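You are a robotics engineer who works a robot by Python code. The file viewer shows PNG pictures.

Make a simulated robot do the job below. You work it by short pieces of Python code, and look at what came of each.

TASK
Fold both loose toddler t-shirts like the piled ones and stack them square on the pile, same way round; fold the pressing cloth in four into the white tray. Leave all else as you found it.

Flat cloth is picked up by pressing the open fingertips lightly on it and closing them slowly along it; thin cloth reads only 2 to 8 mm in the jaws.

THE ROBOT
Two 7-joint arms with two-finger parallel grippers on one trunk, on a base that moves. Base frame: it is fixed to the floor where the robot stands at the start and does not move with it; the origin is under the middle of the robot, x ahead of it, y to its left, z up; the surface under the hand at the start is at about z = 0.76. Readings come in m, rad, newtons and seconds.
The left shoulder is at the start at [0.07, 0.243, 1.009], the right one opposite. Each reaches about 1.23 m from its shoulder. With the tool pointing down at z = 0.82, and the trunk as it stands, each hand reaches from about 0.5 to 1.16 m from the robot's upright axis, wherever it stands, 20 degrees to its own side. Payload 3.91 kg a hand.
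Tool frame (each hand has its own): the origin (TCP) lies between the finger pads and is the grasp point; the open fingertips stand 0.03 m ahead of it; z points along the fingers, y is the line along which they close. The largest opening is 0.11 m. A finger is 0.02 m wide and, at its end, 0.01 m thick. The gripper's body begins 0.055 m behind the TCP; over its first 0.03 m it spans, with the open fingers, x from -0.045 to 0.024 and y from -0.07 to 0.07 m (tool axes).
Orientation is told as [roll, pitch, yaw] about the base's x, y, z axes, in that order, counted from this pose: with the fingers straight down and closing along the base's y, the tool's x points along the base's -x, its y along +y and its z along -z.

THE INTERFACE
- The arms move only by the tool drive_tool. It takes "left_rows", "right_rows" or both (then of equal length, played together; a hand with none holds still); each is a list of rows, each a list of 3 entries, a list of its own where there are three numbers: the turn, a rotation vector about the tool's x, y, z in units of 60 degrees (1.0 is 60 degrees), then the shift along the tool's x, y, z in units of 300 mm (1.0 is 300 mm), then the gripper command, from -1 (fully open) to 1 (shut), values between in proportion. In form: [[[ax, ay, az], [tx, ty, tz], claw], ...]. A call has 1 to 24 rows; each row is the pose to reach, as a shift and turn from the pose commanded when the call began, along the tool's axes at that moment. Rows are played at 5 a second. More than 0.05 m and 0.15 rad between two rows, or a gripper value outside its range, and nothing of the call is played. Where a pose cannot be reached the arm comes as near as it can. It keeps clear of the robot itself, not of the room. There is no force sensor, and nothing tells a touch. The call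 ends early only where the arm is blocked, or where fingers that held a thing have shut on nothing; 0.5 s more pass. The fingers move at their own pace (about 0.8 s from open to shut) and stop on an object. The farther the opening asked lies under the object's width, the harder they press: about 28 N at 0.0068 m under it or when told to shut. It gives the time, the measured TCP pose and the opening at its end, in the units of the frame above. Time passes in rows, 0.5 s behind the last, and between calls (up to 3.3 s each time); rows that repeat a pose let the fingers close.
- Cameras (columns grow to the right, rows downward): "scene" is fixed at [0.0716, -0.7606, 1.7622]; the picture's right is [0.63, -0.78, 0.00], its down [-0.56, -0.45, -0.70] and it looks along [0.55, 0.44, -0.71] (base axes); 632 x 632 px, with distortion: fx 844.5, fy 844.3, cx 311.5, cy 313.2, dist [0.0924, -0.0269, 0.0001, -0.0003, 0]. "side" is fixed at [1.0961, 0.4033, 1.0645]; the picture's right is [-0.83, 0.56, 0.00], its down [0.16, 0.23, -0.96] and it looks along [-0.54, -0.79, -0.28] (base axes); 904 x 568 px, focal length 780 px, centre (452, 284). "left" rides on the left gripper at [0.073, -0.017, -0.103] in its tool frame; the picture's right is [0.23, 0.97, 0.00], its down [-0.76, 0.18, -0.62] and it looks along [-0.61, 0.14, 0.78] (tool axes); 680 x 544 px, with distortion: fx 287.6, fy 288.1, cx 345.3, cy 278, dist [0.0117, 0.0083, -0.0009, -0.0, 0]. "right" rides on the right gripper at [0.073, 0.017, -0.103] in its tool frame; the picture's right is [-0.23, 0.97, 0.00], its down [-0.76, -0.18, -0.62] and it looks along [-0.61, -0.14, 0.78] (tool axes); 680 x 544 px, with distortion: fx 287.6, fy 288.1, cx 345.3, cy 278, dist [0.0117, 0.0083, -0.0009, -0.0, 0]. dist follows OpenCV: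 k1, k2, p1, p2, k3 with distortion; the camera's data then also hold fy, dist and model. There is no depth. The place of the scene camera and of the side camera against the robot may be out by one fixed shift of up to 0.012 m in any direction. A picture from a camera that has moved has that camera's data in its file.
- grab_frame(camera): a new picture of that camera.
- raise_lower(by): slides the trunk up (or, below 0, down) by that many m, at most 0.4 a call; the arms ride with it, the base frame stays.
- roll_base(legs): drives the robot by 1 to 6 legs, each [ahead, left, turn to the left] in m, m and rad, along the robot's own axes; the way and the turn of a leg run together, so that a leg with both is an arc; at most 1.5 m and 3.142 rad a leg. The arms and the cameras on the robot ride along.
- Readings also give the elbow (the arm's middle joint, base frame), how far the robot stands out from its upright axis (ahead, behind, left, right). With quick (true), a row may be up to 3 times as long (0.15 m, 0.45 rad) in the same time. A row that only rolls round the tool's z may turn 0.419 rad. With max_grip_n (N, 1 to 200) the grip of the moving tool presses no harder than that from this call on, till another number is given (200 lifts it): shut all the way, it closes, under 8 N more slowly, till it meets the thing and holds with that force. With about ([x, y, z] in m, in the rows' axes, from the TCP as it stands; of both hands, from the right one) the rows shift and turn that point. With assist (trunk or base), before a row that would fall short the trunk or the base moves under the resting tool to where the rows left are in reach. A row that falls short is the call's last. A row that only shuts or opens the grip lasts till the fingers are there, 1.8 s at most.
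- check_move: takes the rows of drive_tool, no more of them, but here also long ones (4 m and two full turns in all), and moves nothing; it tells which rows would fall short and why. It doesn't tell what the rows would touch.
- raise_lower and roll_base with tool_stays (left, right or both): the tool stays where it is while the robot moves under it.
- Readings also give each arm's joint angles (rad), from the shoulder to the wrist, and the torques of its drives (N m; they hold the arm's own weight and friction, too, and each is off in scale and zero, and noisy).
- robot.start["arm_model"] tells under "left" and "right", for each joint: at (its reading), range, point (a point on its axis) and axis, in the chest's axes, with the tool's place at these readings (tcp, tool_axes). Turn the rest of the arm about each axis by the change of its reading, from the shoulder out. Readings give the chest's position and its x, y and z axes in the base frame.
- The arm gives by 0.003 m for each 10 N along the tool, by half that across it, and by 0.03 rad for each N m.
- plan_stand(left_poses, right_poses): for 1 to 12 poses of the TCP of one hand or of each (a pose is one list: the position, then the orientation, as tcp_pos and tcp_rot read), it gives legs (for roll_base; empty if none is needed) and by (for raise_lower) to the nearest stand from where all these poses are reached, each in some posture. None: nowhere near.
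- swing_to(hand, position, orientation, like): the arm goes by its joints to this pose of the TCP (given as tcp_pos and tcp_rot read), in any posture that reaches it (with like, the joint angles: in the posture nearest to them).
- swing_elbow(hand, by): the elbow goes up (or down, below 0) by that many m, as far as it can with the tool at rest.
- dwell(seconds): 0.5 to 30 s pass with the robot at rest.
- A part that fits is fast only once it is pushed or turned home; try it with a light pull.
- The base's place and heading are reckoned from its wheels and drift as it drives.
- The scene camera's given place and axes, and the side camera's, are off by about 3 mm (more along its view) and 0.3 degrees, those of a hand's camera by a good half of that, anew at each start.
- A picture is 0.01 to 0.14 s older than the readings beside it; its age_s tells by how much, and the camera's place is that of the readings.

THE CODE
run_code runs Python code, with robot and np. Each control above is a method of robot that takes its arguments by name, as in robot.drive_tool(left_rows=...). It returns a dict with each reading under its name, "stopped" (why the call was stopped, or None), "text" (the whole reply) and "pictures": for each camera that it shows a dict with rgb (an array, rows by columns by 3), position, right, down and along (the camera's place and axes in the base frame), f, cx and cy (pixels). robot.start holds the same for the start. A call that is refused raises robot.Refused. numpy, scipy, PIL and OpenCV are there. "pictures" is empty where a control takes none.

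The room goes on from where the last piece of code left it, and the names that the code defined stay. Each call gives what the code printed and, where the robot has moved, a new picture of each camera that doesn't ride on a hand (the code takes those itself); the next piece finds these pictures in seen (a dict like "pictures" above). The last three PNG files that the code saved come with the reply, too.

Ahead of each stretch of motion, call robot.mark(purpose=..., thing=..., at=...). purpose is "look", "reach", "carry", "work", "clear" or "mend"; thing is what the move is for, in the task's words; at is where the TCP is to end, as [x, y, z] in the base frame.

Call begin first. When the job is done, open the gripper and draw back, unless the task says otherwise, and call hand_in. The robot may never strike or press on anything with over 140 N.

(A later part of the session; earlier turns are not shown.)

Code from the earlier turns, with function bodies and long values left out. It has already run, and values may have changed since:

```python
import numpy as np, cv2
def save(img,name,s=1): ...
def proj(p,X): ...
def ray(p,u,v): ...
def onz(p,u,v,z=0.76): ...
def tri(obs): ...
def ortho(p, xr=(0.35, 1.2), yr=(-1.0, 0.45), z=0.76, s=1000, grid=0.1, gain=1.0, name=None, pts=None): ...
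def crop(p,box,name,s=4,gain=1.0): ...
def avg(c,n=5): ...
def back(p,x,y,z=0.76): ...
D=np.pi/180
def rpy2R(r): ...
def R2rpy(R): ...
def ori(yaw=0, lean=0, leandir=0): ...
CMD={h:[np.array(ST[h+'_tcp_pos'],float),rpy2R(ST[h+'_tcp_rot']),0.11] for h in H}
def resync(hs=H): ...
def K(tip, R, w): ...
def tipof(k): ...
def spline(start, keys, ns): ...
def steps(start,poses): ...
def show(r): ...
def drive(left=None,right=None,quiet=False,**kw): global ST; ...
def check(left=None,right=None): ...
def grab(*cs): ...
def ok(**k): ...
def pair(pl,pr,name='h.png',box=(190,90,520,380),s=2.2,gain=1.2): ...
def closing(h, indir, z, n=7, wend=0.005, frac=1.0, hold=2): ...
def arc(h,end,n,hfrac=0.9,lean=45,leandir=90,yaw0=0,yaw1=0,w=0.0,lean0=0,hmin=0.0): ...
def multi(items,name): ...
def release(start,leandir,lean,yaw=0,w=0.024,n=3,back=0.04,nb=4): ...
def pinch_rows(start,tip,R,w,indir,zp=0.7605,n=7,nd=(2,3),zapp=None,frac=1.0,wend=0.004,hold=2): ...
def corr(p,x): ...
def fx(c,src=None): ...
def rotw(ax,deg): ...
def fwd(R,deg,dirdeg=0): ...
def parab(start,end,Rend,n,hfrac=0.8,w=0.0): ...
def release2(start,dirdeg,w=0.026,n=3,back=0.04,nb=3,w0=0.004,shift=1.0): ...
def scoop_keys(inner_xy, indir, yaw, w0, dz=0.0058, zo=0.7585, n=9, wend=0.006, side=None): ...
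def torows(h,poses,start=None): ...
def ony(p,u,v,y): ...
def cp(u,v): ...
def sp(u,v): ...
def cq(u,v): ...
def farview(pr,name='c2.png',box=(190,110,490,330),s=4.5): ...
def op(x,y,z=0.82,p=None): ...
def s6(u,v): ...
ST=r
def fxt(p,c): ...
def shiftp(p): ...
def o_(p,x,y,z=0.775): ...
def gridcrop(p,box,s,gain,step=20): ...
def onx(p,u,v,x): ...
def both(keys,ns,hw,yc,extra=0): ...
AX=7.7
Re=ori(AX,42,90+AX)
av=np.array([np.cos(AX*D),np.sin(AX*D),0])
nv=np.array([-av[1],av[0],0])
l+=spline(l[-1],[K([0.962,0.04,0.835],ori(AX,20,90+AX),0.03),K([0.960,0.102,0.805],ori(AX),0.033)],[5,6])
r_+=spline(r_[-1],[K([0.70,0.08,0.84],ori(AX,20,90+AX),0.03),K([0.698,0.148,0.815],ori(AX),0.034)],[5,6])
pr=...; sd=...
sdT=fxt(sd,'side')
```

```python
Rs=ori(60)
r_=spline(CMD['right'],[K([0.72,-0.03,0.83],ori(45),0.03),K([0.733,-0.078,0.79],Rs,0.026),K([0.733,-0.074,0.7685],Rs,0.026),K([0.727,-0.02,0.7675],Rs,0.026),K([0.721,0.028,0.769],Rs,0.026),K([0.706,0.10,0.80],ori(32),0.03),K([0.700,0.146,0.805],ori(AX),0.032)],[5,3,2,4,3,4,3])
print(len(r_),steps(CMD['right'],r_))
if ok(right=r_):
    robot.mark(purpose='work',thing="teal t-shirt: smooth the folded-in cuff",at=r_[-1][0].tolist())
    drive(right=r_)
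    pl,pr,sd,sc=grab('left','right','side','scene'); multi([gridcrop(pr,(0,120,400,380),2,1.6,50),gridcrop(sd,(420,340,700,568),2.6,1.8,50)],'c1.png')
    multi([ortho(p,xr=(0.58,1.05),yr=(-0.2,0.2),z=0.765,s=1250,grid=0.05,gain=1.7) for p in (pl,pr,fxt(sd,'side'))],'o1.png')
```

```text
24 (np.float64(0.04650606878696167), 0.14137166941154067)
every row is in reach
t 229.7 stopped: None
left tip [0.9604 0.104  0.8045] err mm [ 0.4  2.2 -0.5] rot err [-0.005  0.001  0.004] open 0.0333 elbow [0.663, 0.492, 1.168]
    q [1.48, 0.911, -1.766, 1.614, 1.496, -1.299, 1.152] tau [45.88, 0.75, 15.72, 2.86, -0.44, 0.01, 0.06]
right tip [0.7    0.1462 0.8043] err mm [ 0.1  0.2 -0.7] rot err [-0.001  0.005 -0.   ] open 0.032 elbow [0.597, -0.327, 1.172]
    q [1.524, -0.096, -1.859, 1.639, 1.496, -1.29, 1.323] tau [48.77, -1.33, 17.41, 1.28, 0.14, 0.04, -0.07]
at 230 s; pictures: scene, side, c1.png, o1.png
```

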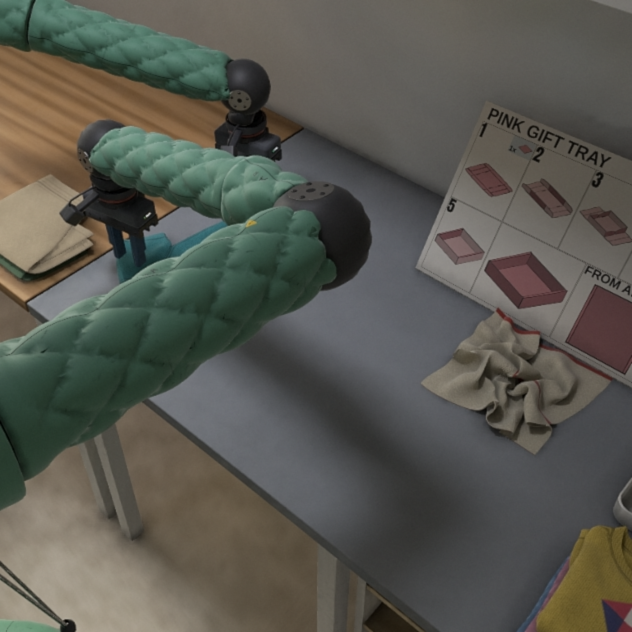

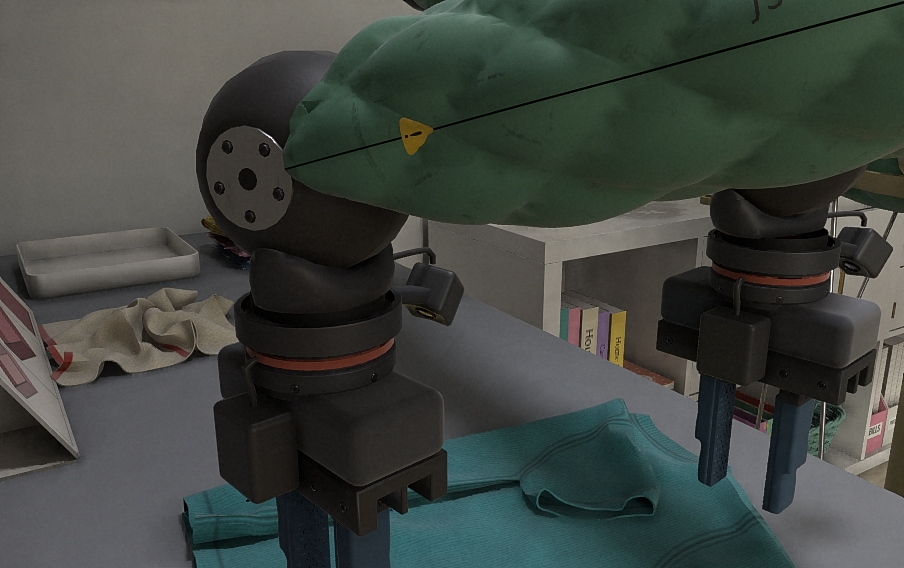

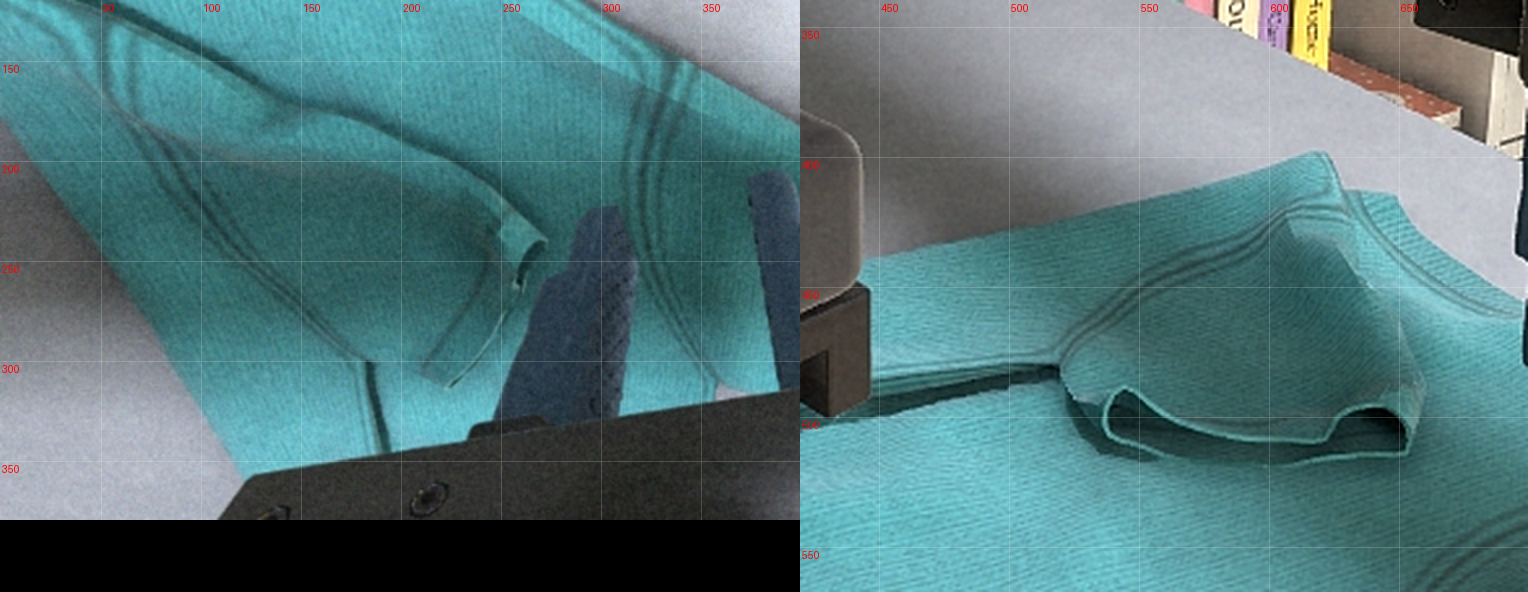

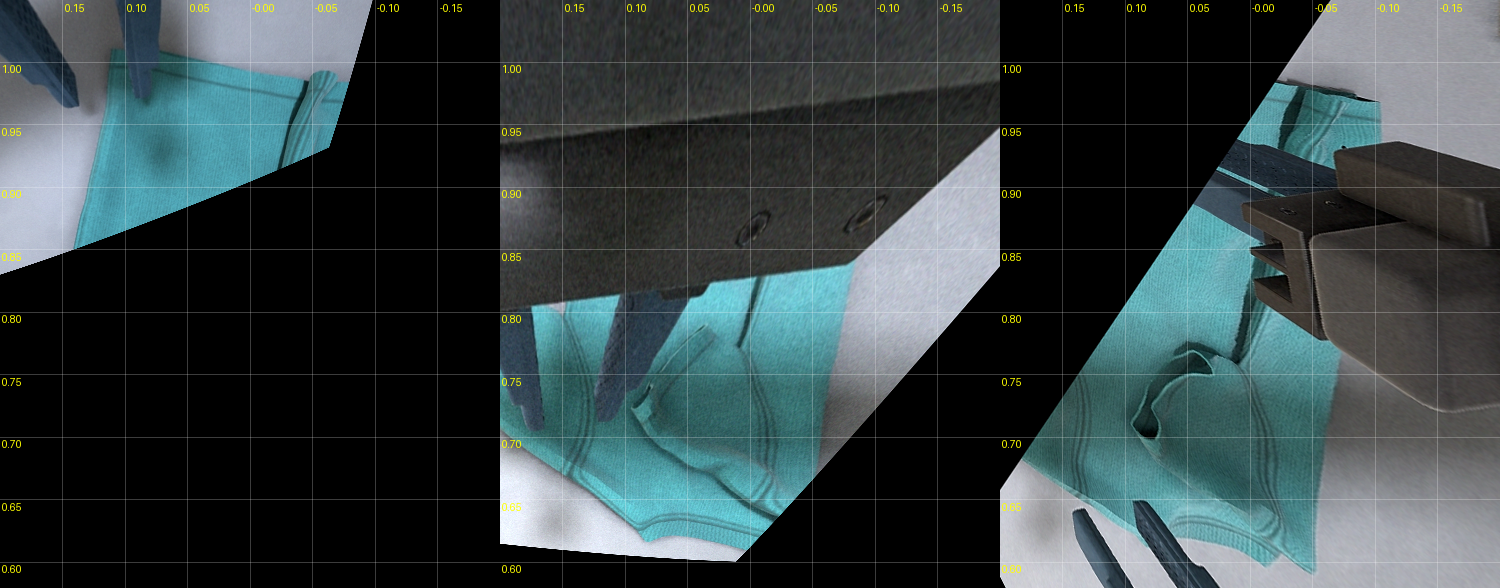

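```python
AX=-10
l=spline(CMD['left'],[K([0.99,0.100,0.80],ori(AX),0.033)],[5]); r_=spline(CMD['right'],[K([0.738,0.215,0.81],ori(AX),0.032)],[5])
if ok(left=l,right=r_):
    robot.mark(purpose='reach',thing="teal t-shirt's left sleeve and hem corner",at=r_[-1][0].tolist())
    drive(left=l,right=r_)
    pl,pr,sd,sc=grab('left','right','side','scene'); pair(pl,pr,box=(0,0,600,380),s=1.25,gain=1.6)
    multi([ortho(p,xr=(0.58,1.05),yr=(-0.12,0.30),z=0.764,s=1200,grid=0.05,gain=1.7) for p in (pl,pr,fxt(sc,'scene'))],'o1.png')
```

```text
every row is in reach
t 231.3 stopped: None
left tip [0.9901 0.1017 0.7994] err mm [ 0.2  1.8 -0.6] rot err [-0.003  0.002  0.002] open 0.0333 elbow [0.673, 0.474, 1.164]
    q [1.473, 0.873, -1.759, 1.525, 1.51, -1.299, 0.792] tau [47.42, 0.84, 15.63, 3.3, -0.38, 0.16, 0.21]
right tip [0.7375 0.2161 0.8091] err mm [-0.5  1.  -0.9] rot err [ 0.002 -0.     0.006] open 0.032 elbow [0.601, -0.255, 1.163]
    q [1.503, -0.229, -1.831, 1.442, 1.524, -1.314, 1.56] tau [49.91, -1.98, 16.71, 0.93, 0.2, 0.04, -0.06]
at 231 s; pictures: scene, side, h.png, o1.png
```

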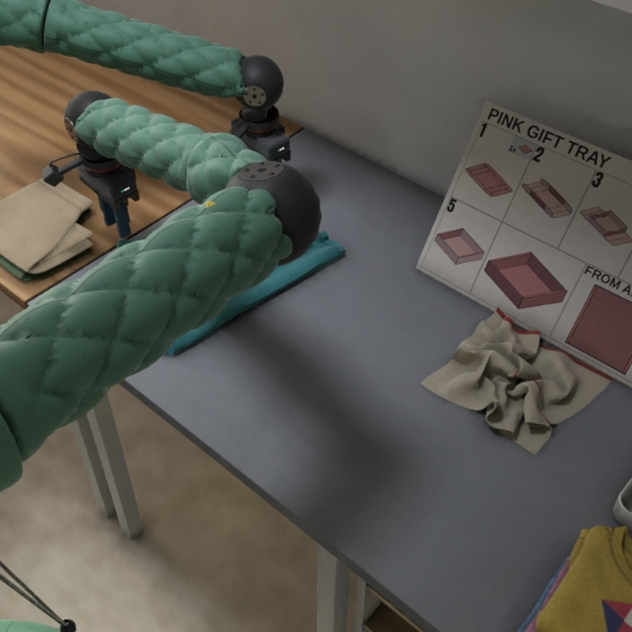

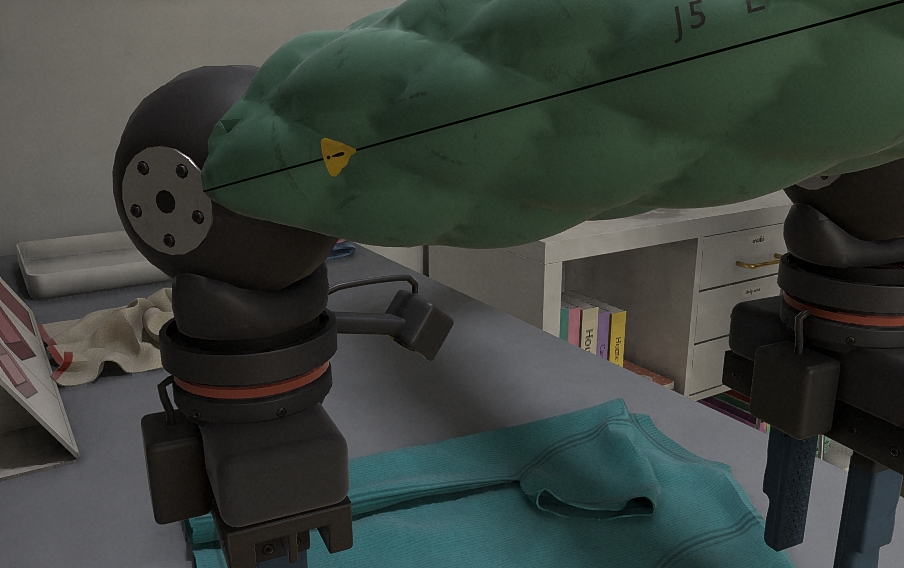

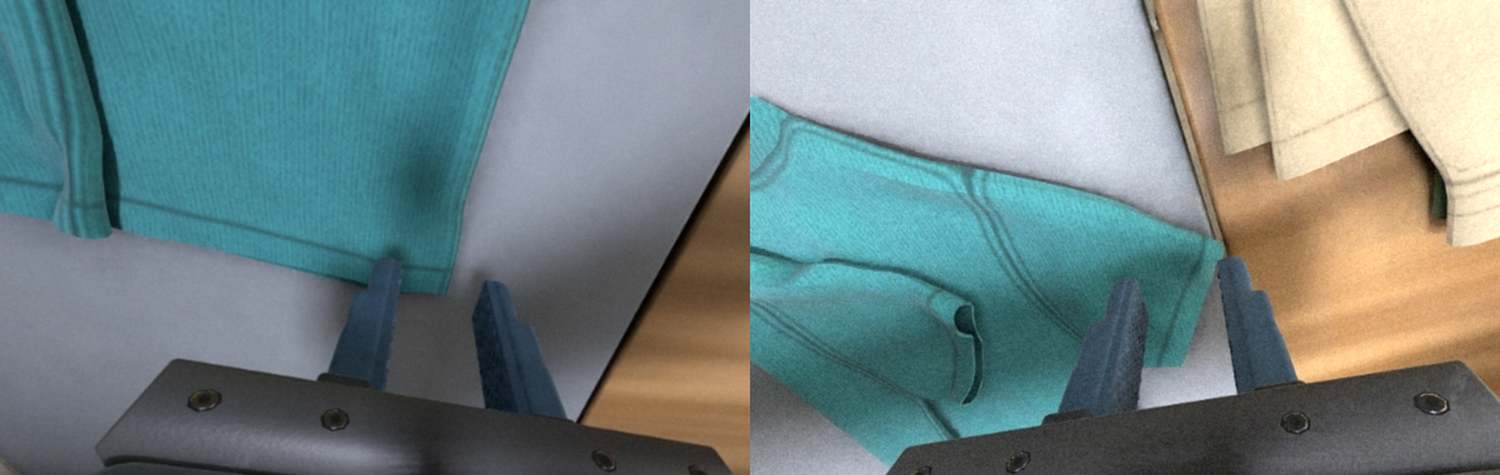

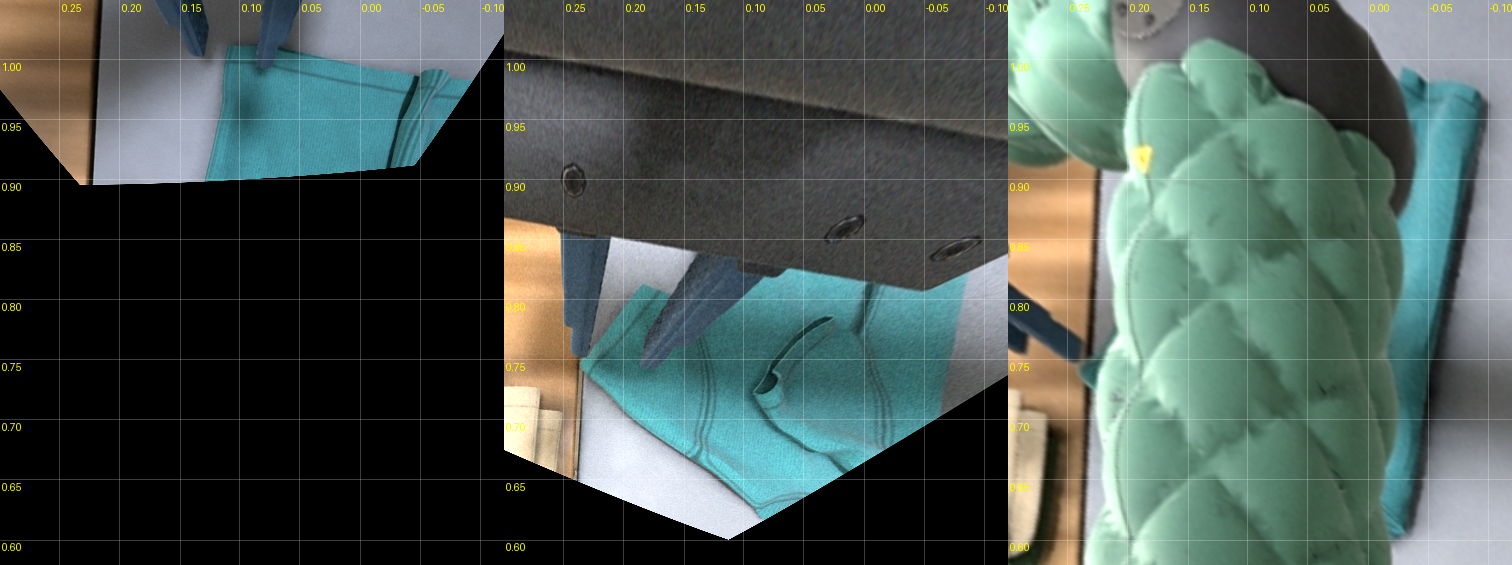

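```python
AX=-9.7; av=np.array([np.cos(AX*D),np.sin(AX*D),0]); nv=np.array([-av[1],av[0],0])
l=pinch_rows(CMD['left'],[0.991,0.099],ori(AX),0.031,-nv,nd=(2,3),n=6); r_=pinch_rows(CMD['right'],[0.745,0.2235],ori(AX),0.031,-nv,nd=(2,3),n=6,zapp=0.778)
robot.mark(purpose='reach',thing="teal t-shirt's left sleeve and hem corner",at=r_[-1][0].tolist())
drive(left=l,right=r_)
pl,pr=grab('left','right'); pair(pl,pr,gain=1.6,name='g.png')
if min(ST['left_opening'],ST['right_opening'])>0.0018:
    Re=ori(AX,42,-90+AX)
    el=tipof(CMD['left'])-0.053*nv; el[2]=0.778; er=tipof(CMD['right'])-0.222*nv; er[2]=0.784
    l=parab(CMD['left'],el,Re,16,0.85); r_=parab(CMD['right'],er,Re,16,0.85)
    if ok(left=l,right=r_):
        robot.mark(purpose='work',thing="teal t-shirt: fold the left side in",at=r_[-1][0].tolist())
        drive(left=l,right=r_)
        pl,pr,sd,sc=grab('left','right','side','scene'); pair(pl,pr,box=(100,0,680,380),s=1.3,gain=1.6)
        multi([ortho(p,xr=(0.58,1.05),yr=(-0.15,0.2),z=0.768,s=1100,grid=0.05,gain=1.7) for p in (pl,pr,fxt(sc,'scene'),fxt(sd,'side'))],'o1.png')
```

```text
t 235.0 stopped: None
left tip [0.9891 0.0868 0.7624] err mm [0.4 1.3 1.9] rot err [-0.005 -0.001 -0.002] open 0.0023 elbow [0.681, 0.457, 1.149]
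    q [1.435, 0.836, -1.777, 1.491, 1.492, -1.25, 0.803] tau [42.29, 1.56, 12.64, 2.51, -0.48, 0.27, 0.11]
right tip [0.7426 0.2116 0.7623] err mm [-0.1  1.3  1.8] rot err [0.002 0.002 0.003] open 0.0023 elbow [0.598, -0.2511, 1.135]
    q [1.447, -0.236, -1.873, 1.395, 1.489, -1.276, 1.531] tau [45.31, -3.32, 12.65, 0.28, 0.4, -0.1, 0.0]
every row is in reach
t 238.6 stopped: None
left tip [0.9796 0.0349 0.7772] err mm [-0.3  1.5 -0.8] rot err [-0.003 -0.005  0.   ] open 0.0023 elbow [0.737, 0.291, 1.174]
    q [1.534, 0.508, -2.021, 1.395, 1.243, -1.735, 1.073] tau [55.53, -0.32, 14.13, 1.19, -0.49, -0.45, 0.18]
right tip [ 0.7053 -0.0089  0.7829] err mm [-0.  -0.2 -1. ] rot err [-0.004 -0.003  0.002] open 0.0022 elbow [0.454, -0.593, 1.048]
    q [1.255, 0.463, -1.703, 1.897, 1.419, -0.702, 1.239] tau [48.98, -0.63, 16.41, 6.07, 0.55, 0.53, 0.02]
at 239 s; pictures: scene, side, g.png, h.png, o1.png
```

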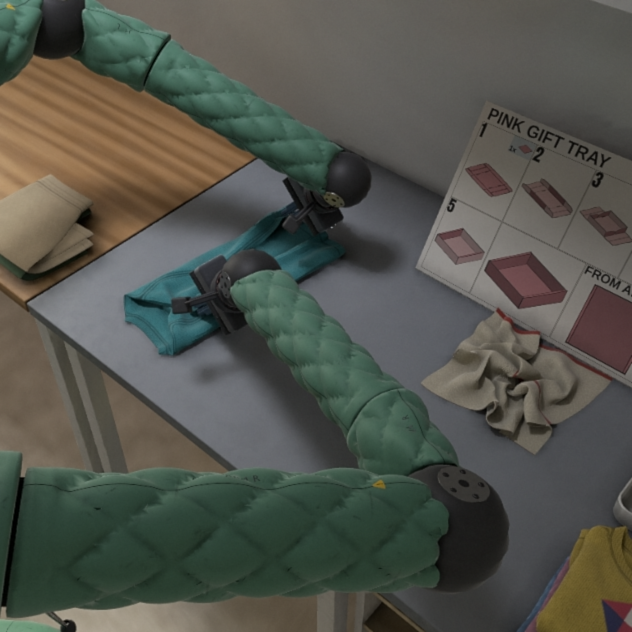

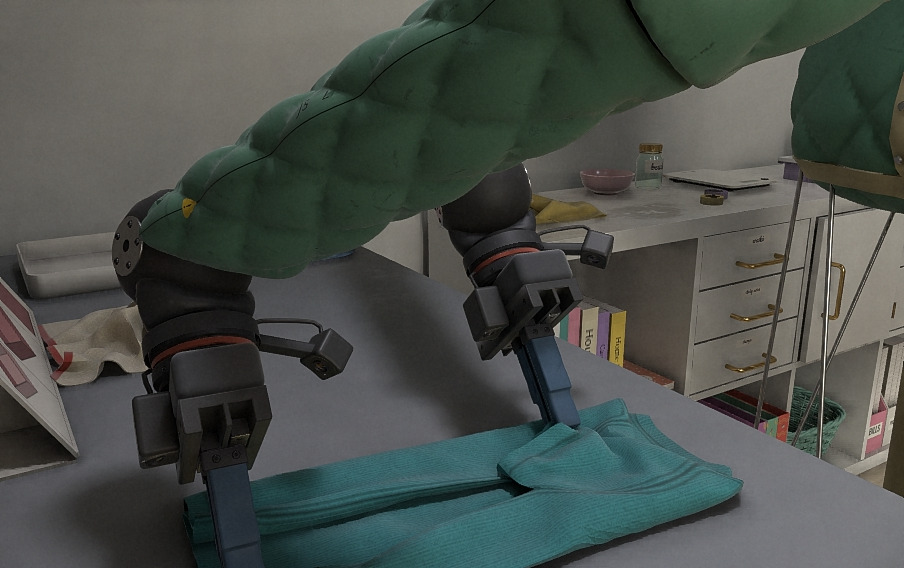

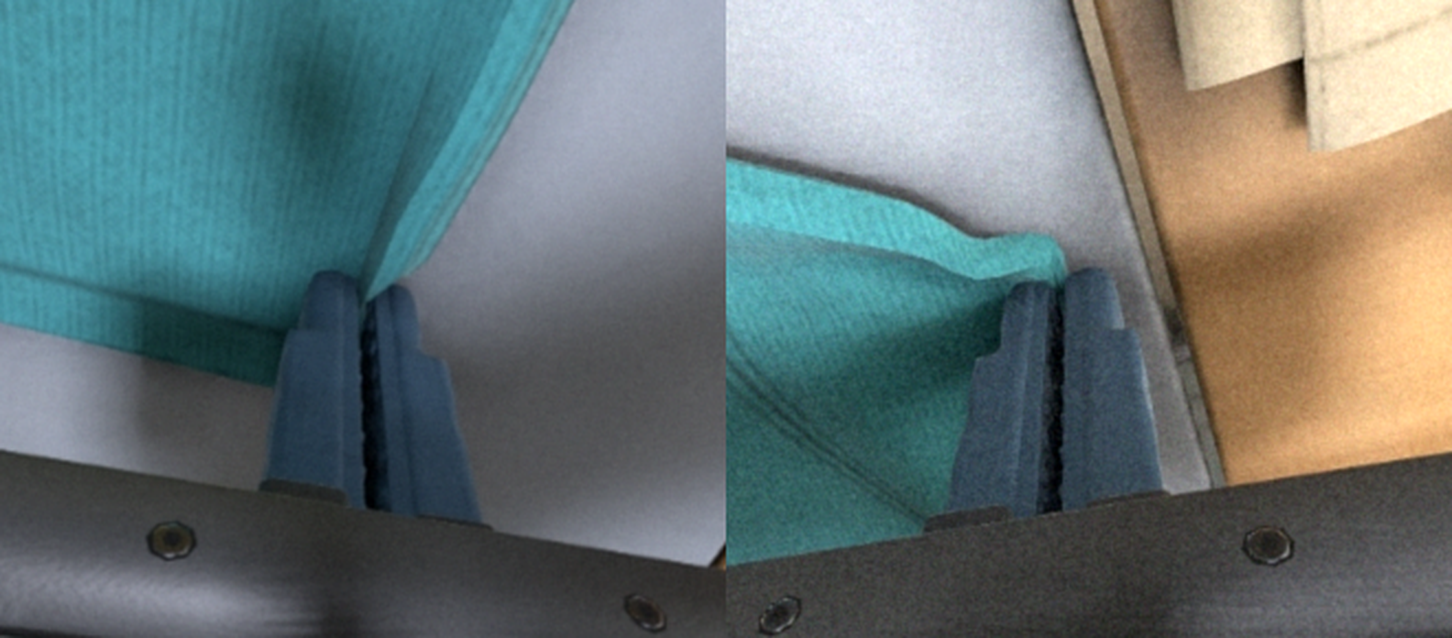

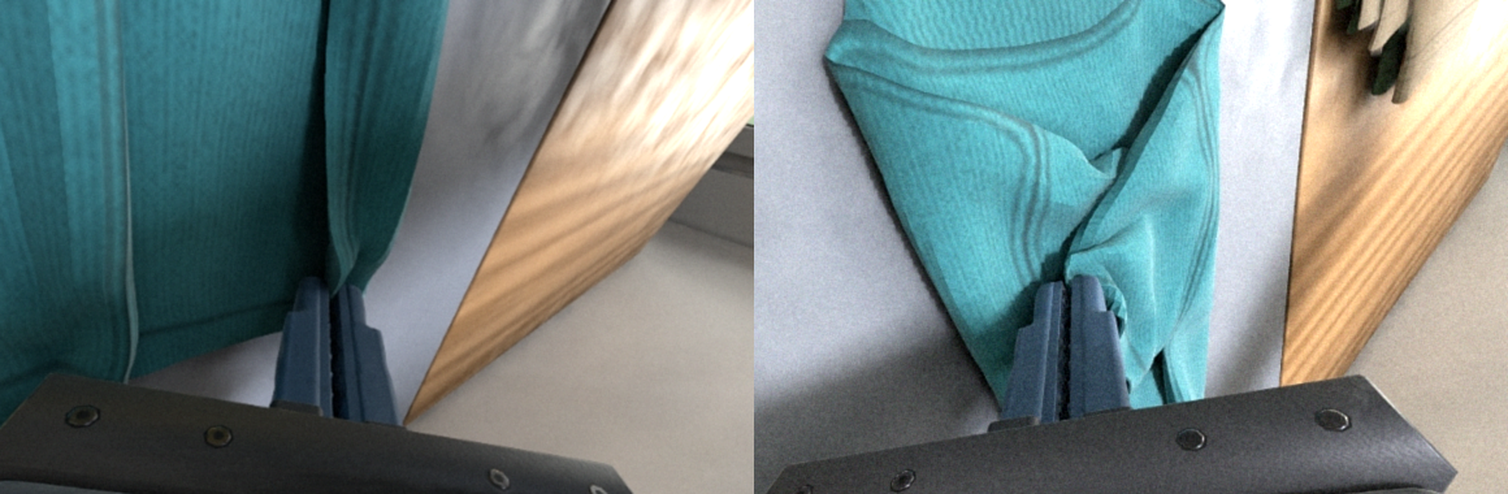

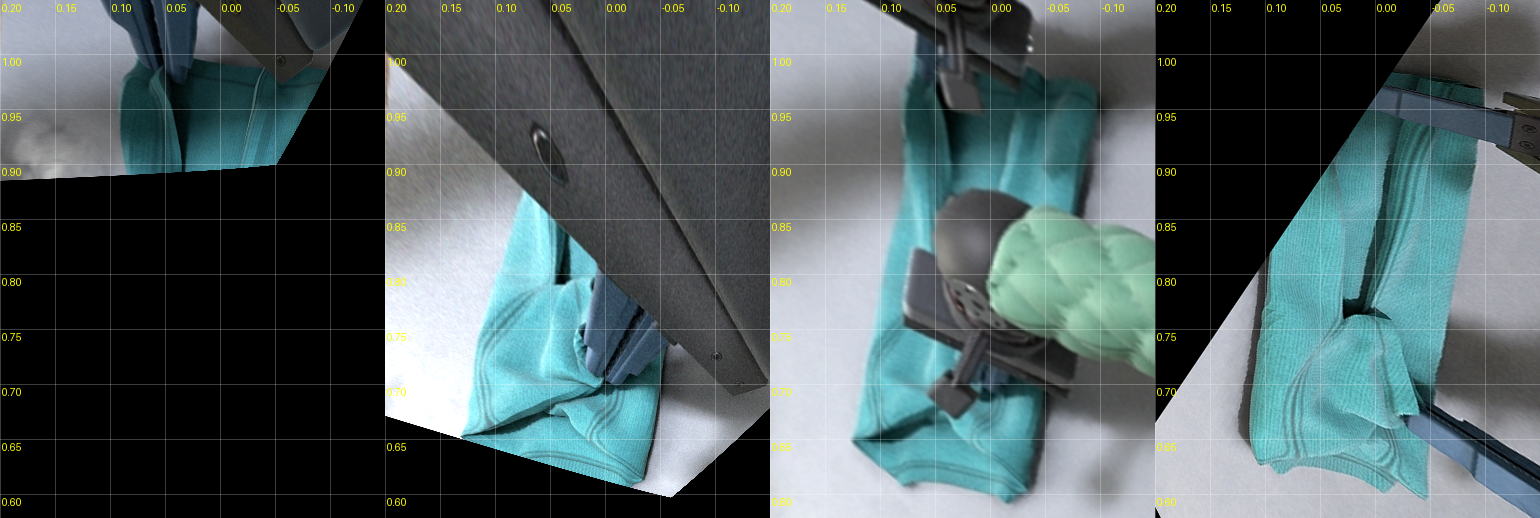

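```python
Re=CMD['left'][1]
l=[K(tipof(CMD['left'])-0.0083*nv*i,Re,0) for i in (1,2,3)]; r_=[K(tipof(CMD['right'])-0.003*nv*i-[0,0,0.001*i],Re,0) for i in (1,2,3)]
l+=release(l[-1],-90+AX,42,yaw=AX,nb=3,n=2); r_+=release(r_[-1],-90+AX,42,yaw=AX,nb=3,n=2)
RL=ori(-90+AX,7,90+AX); RR=ori(90+AX,7,-90+AX)
l+=spline(l[-1],[K([0.975,0.02,0.845],ori(-30+AX,18,-90+AX),0.03),K([0.98,0.045,0.84],ori(-62+AX,0,90),0.034),K([0.98,0.036,0.81],RL,0.034)],[5,5,5])
r_+=spline(r_[-1],[K([0.76,-0.10,0.85],ori(30+AX,28,-90+AX),0.03),K([0.89,-0.10,0.845],ori(62+AX,16,-90+AX),0.034),K([0.962,-0.073,0.81],RR,0.034)],[5,5,5])
print(len(l),steps(CMD['left'],l),steps(CMD['right'],r_))
if ok(left=l,right=r_):
    robot.mark(purpose='reach',thing="teal t-shirt: let go, on to the hem",at=l[-1][0].tolist())
    drive(left=l,right=r_,quick=True)
    pl,pr,sd,sc=grab('left','right','side','scene'); pair(pl,pr,box=(0,0,680,380),s=1.1,gain=1.6)
    multi([ortho(p,xr=(0.58,1.05),yr=(-0.15,0.2),z=0.766,s=1100,grid=0.05,gain=1.7) for p in (pl,pr,fxt(sc,'scene'),fxt(sd,'side'))],'o1.png')
```

```text
24 (np.float64(0.013821406424982682), 0.13350305709046803) (np.float64(0.03034194099839355), 0.11910434535187484)
every row is in reach
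t 244.5 stopped: None
left tip [0.9805 0.0384 0.8084] err mm [ 0.5  2.6 -1.6] rot err [-0.007  0.001  0.002] open 0.0335 elbow [0.683, 0.455, 1.166]
    q [1.478, 0.833, -1.754, 1.532, 1.597, -1.215, -0.756] tau [49.6, 1.08, 16.49, 3.36, -0.29, 0.28, 0.2]
right tip [ 0.9622 -0.0715  0.8088] err mm [ 0.3  1.6 -1.2] rot err [-0.005  0.003 -0.   ] open 0.0331 elbow [0.575, -0.416, 1.148]
    q [1.473, 0.075, -1.761, 1.147, 1.625, -1.248, -0.632] tau [60.83, -0.39, 15.32, 0.1, 0.33, 0.04, -0.05]
at 245 s; pictures: scene, side, h.png, o1.png
```

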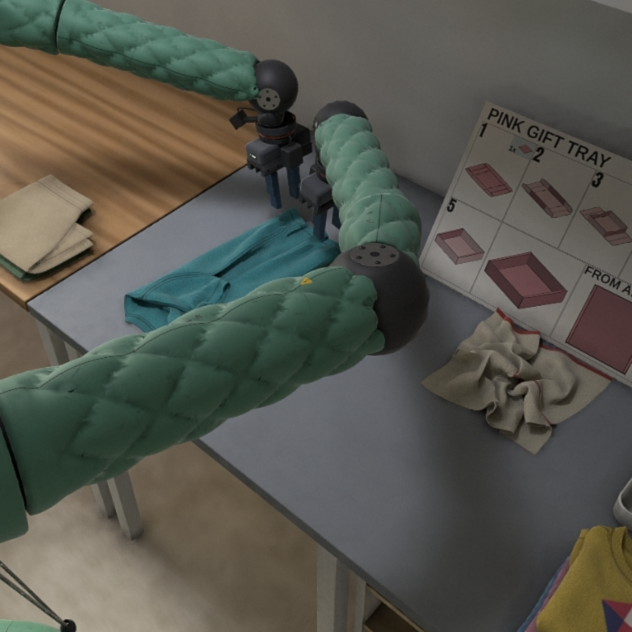

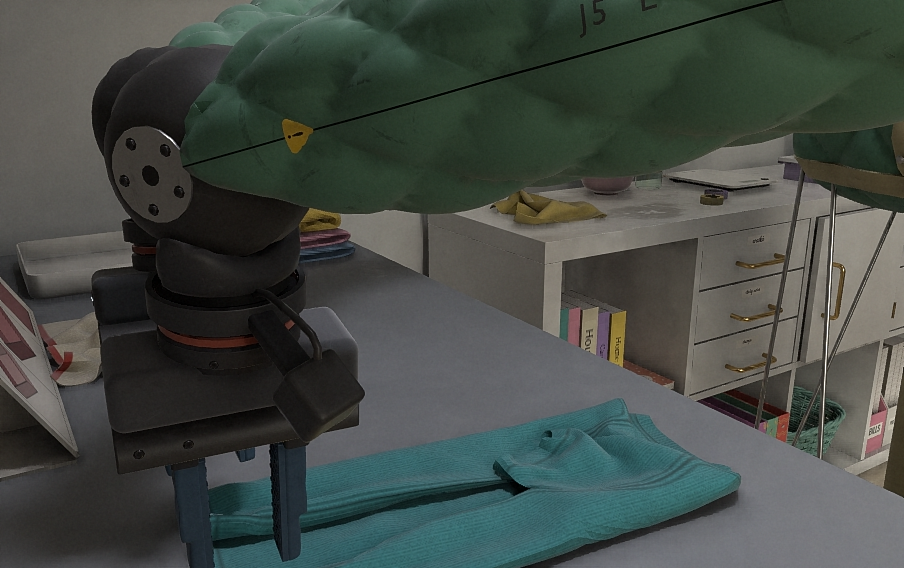

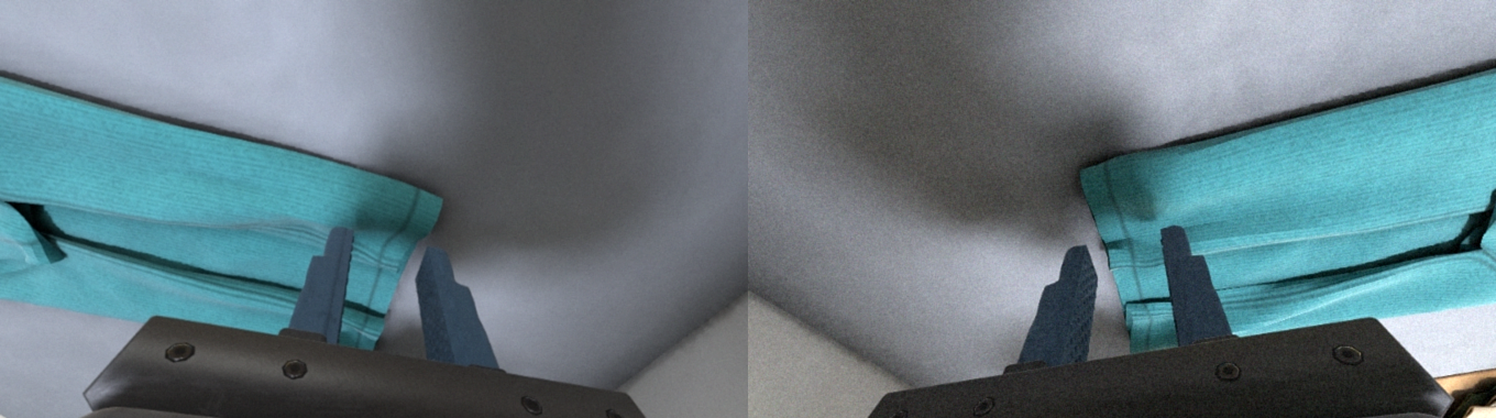

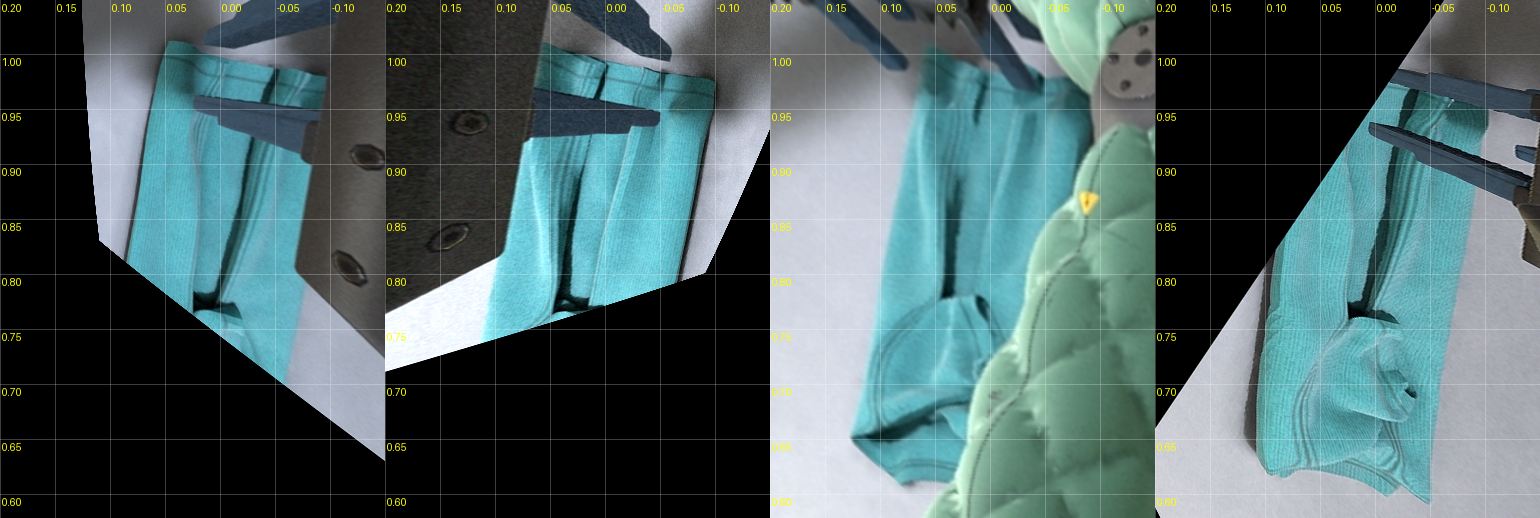

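```python
sd=avg('side',3); sc=avg('scene',3); sdT=fxt(sd,'side'); scT=fxt(sc,'scene')
multi([gridcrop(sd,(470,380,760,540),3.2,1.8,50),gridcrop(sc,(115,250,245,345),5,2.0,20)],'c1.png')
print([onx(sdT,550,430,x).round(3) for x in (0.70,0.71,0.72,0.73)])
print('L shoulder corner',tri([(sdT,739,477),(scT,124,296)]))
```

```text
[array([ 0.7  , -0.023,  0.775]), array([ 0.71 , -0.012,  0.782]), array([ 0.72 , -0.001,  0.79 ]), array([0.73 , 0.01 , 0.797])]
L shoulder corner (array([0.64106484, 0.11230564, 0.77882834]), [0.001320403460744026, 0.0013204034607439527])
at 245 s; pictures: c1.png
```

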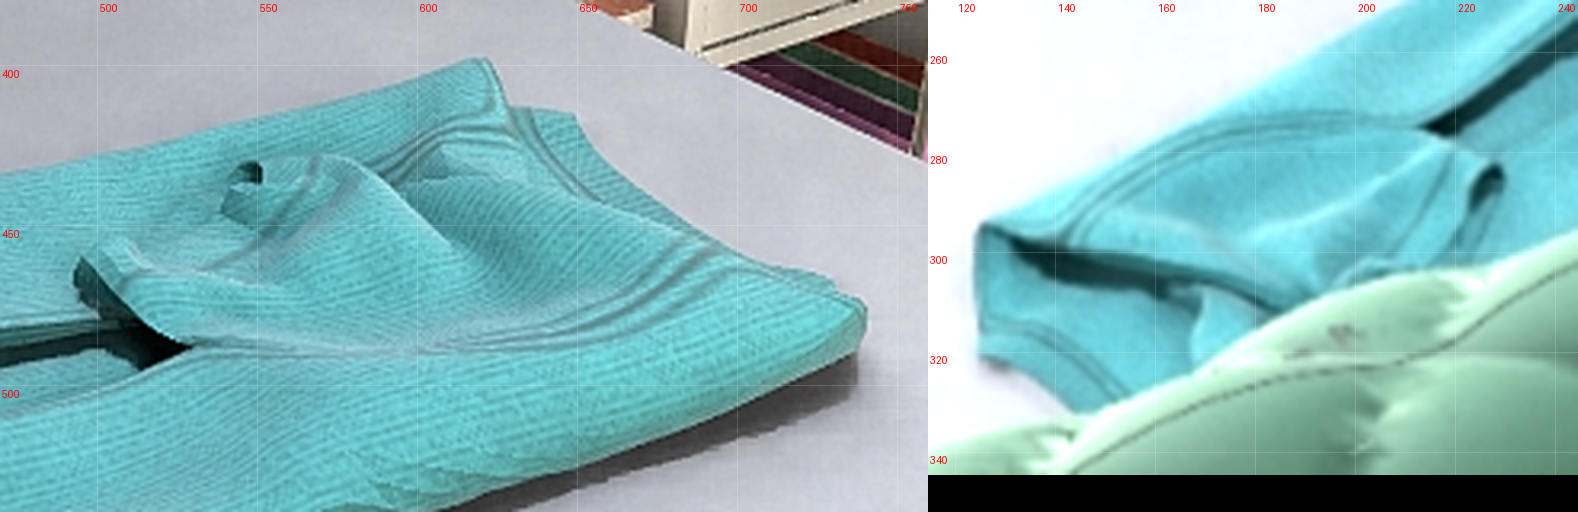

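```python
l=pinch_rows(CMD['left'],[0.990,0.029],fwd(RL,3,AX),0.036,-av,zp=0.762,zapp=0.782); r_=pinch_rows(CMD['right'],[0.9665,-0.077],fwd(RR,3,AX),0.036,-av,zp=0.762,zapp=0.782)
if ok(left=l,right=r_):
    robot.mark(purpose='reach',thing="teal t-shirt's hem",at=l[-1][0].tolist())
    drive(left=l,right=r_)
    pl,pr=grab('left','right'); pair(pl,pr,gain=1.6,name='g.png')
```

```text
every row is in reach
t 252.7 stopped: None
left tip [0.976  0.0331 0.7645] err mm [1.7 1.7 2.5] rot err [-0.008 -0.003  0.001] open 0.0065 elbow [0.689, 0.437, 1.144]
    q [1.426, 0.796, -1.763, 1.471, 1.62, -1.203, -0.785] tau [44.0, 2.38, 12.56, 3.32, -0.23, -0.11, 0.31]
right tip [ 0.9521 -0.0736  0.7647] err mm [1.5 0.7 2.7] rot err [ 0.001  0.003 -0.002] open 0.0041 elbow [0.573, -0.408, 1.118]
    q [1.414, 0.063, -1.763, 1.098, 1.635, -1.25, -0.668] tau [53.86, -1.35, 11.05, 0.83, 0.35, -0.23, -0.07]
at 253 s; pictures: scene, side, g.png
```

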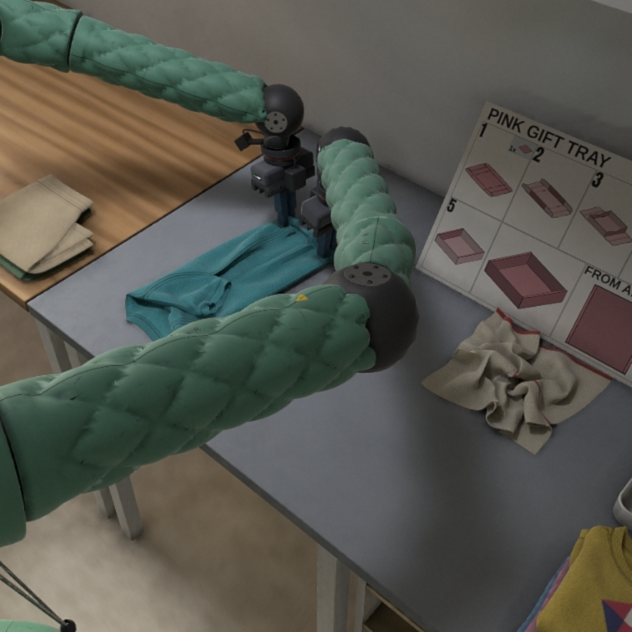

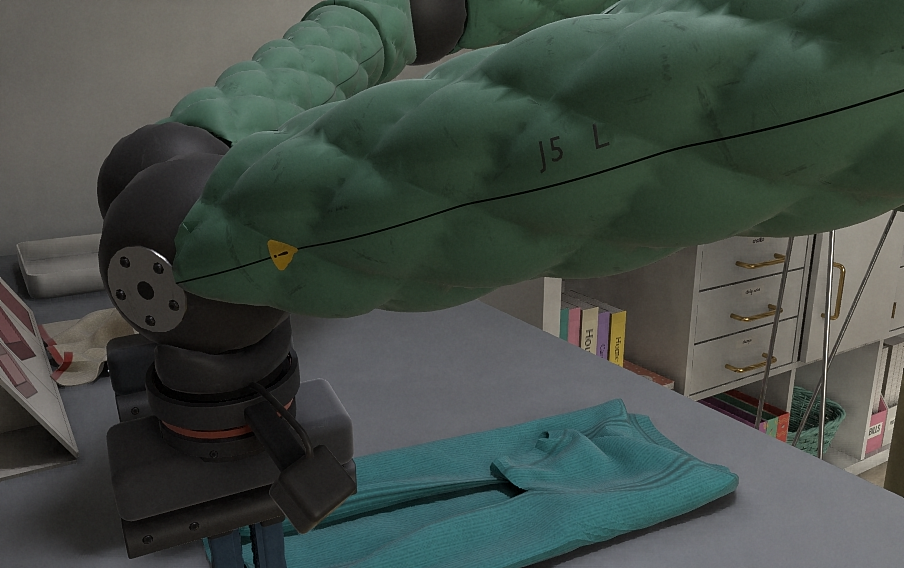

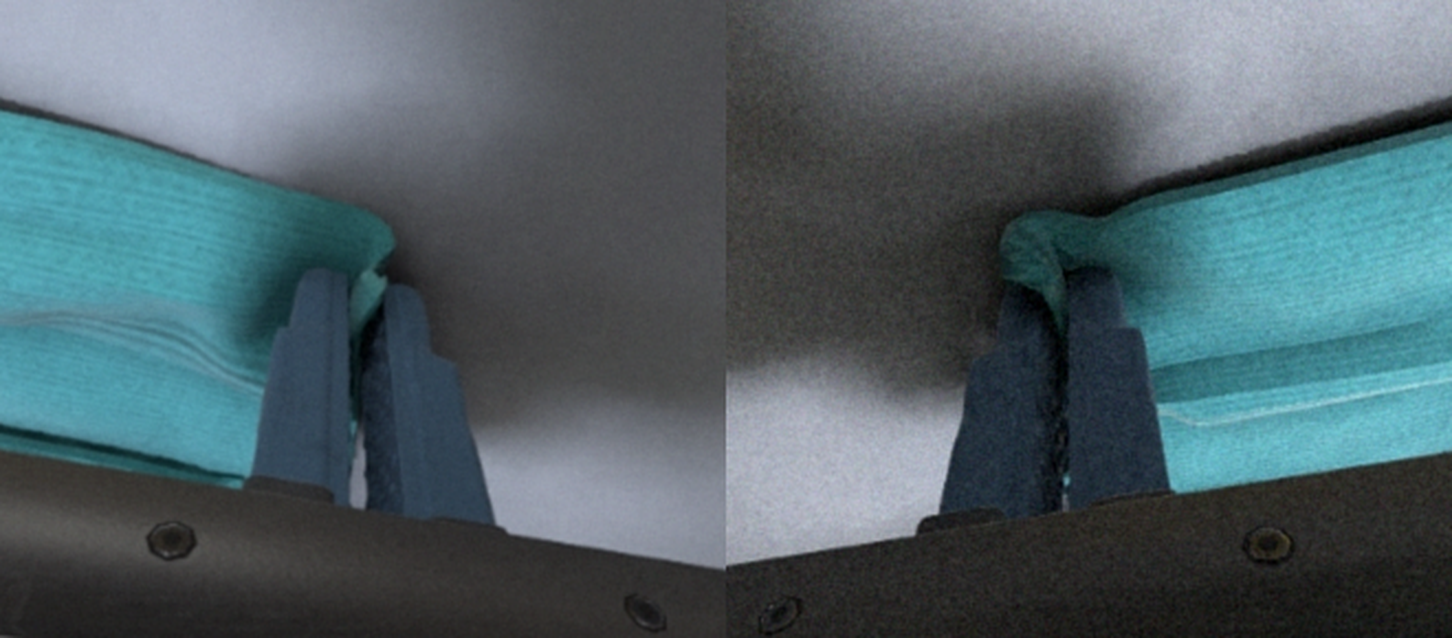

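```python
l=parab(CMD['left'],[0.657,0.083,0.795],fwd(RL,-32,AX),20,0.72); r_=parab(CMD['right'],[0.636,-0.022,0.795],fwd(RR,-32,AX),20,0.72)
if ok(left=l,right=r_):
    robot.mark(purpose='work',thing="teal t-shirt: fold the hem onto the shoulders",at=l[-1][0].tolist())
    drive(left=l,right=r_)
    pl,pr,sd,sc=grab('left','right','side','scene'); pair(pl,pr,box=(0,0,680,380),s=1.1,gain=1.6)
    multi([ortho(p,xr=(0.55,0.87),yr=(-0.12,0.17),z=0.768,s=1300,grid=0.05,gain=1.7) for p in (pl,pr,fxt(sc,'scene'),fxt(sd,'side'))],'o1.png')
```

```text
every row is in reach
t 257.3 stopped: None
left tip [0.6574 0.0853 0.7946] err mm [ 0.3  2.3 -0.5] rot err [-0.003 -0.001  0.   ] open 0.0054 elbow [0.56, 0.609, 1.133]
    q [1.295, 1.18, -1.902, 2.475, 0.428, -1.197, 0.101] tau [26.03, 6.03, 10.2, 10.23, -0.78, 0.16, 0.16]
right tip [ 0.6356 -0.0213  0.7943] err mm [-0.3  0.7 -0.7] rot err [-0.     0.004 -0.003] open 0.004 elbow [0.544, -0.497, 1.158]
    q [1.504, 0.23, -2.012, 2.175, 0.654, -1.344, 0.454] tau [46.52, -0.11, 13.91, 4.34, -0.32, -0.12, -0.16]
at 258 s; pictures: scene, side, h.png, o1.png
```

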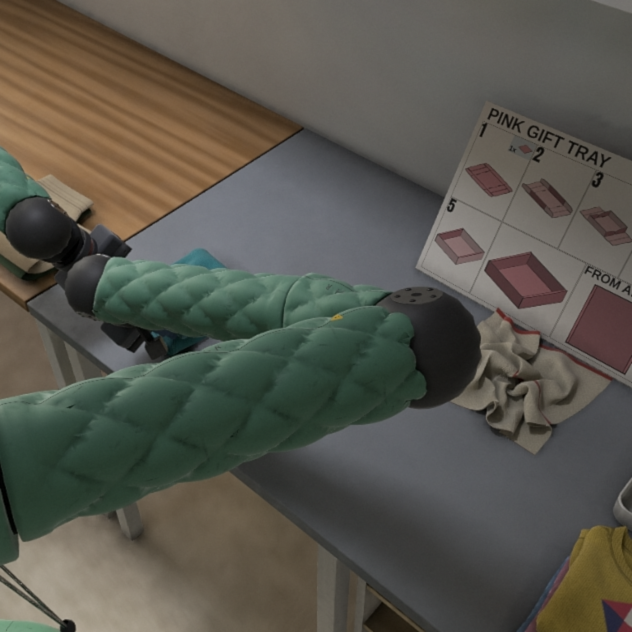

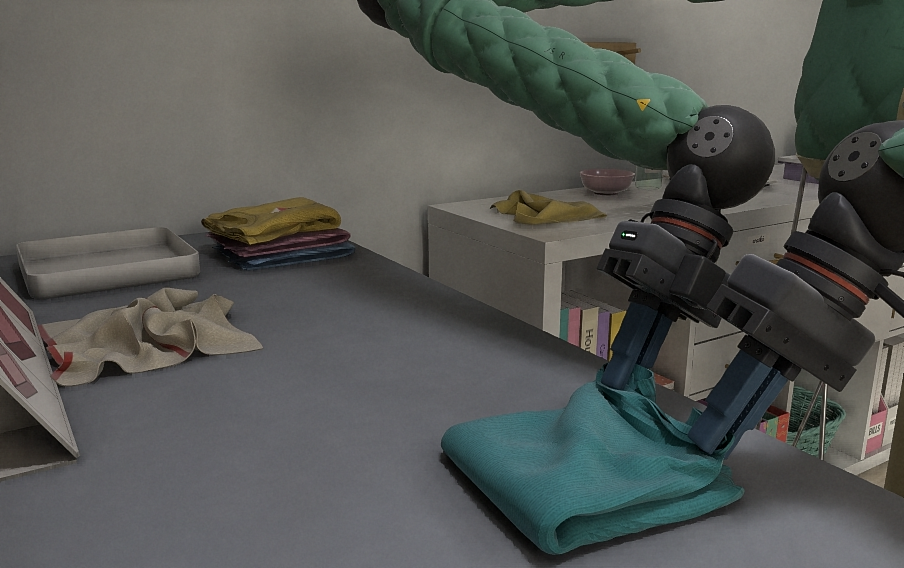

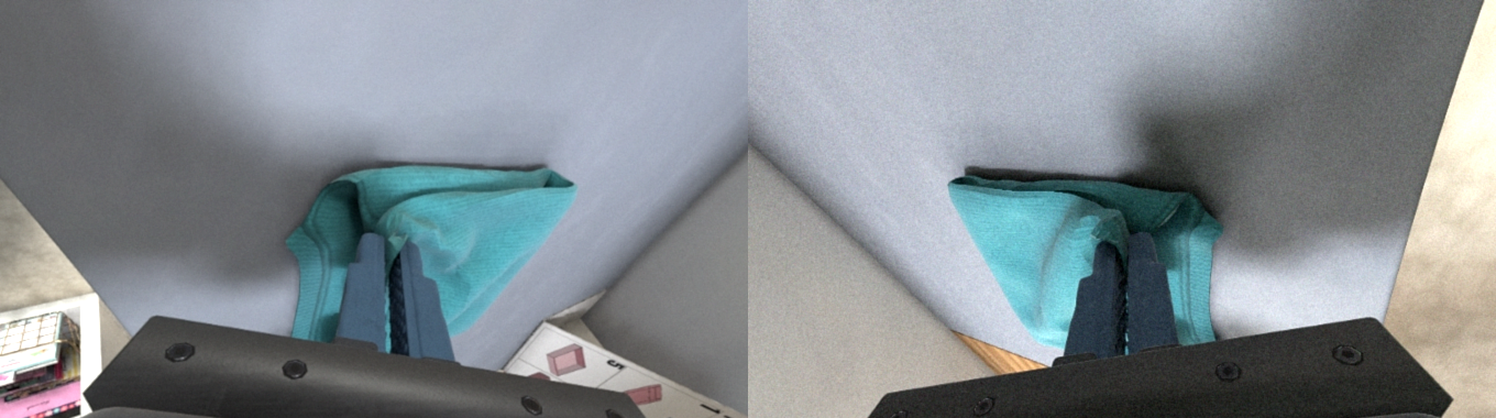

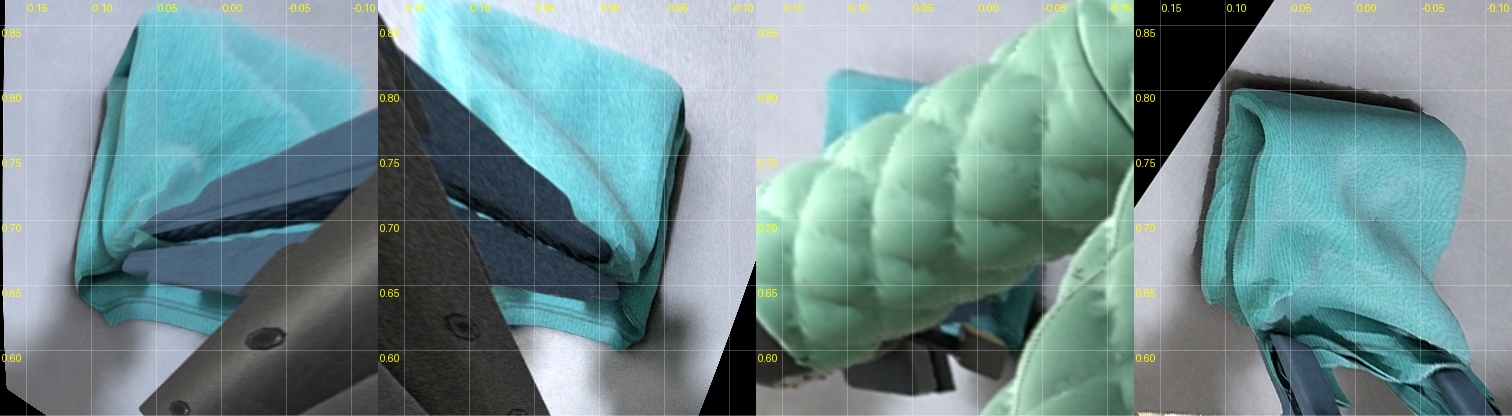

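```python
l=spline(CMD['left'],[K([0.649,0.085,0.789],fwd(RL,-32,AX),0)],[2]); r_=spline(CMD['right'],[K([0.629,-0.021,0.789],fwd(RR,-32,AX),0)],[2])
l+=release2(l[-1],0,w0=0.005); r_+=release2(r_[-1],0)
l+=spline(l[-1],[K([0.630,0.091,0.835],fwd(RL,-14,AX),0.04),K([0.642,0.091,0.82],fwd(RL,-7,AX),0.048)],[4,3])
r_+=spline(r_[-1],[K([0.610,-0.022,0.835],fwd(RR,-14,AX),0.04),K([0.620,-0.023,0.82],fwd(RR,-7,AX),0.048)],[4,3])
if ok(left=l,right=r_):
    robot.mark(purpose='reach',thing="folded teal t-shirt: let go of the hem, on to the collar end's corners",at=l[-1][0].tolist())
    drive(left=l,right=r_)
    pl,pr,sd,sc=grab('left','right','side','scene'); pair(pl,pr,box=(150,80,600,350),s=1.7,gain=1.6); crop(sd,(420,330,800,568),'c1.png',3,1.7)
    multi([ortho(p,xr=(0.57,0.83),yr=(-0.09,0.15),z=0.766,s=2600,grid=0.02,gain=1.7) for p in (pl,pr)],'o1.png')
```

```text
left hand would fall short: row 9, 10 (row 9: joint 4 at its end (1 is at the shoulder); short by 0.011 m and 0.0 rad; another posture of the arm reaches the last pose; with assist the robot looks for a place from which the rows are in reach)
at 258 s; pictures: scene, side
```

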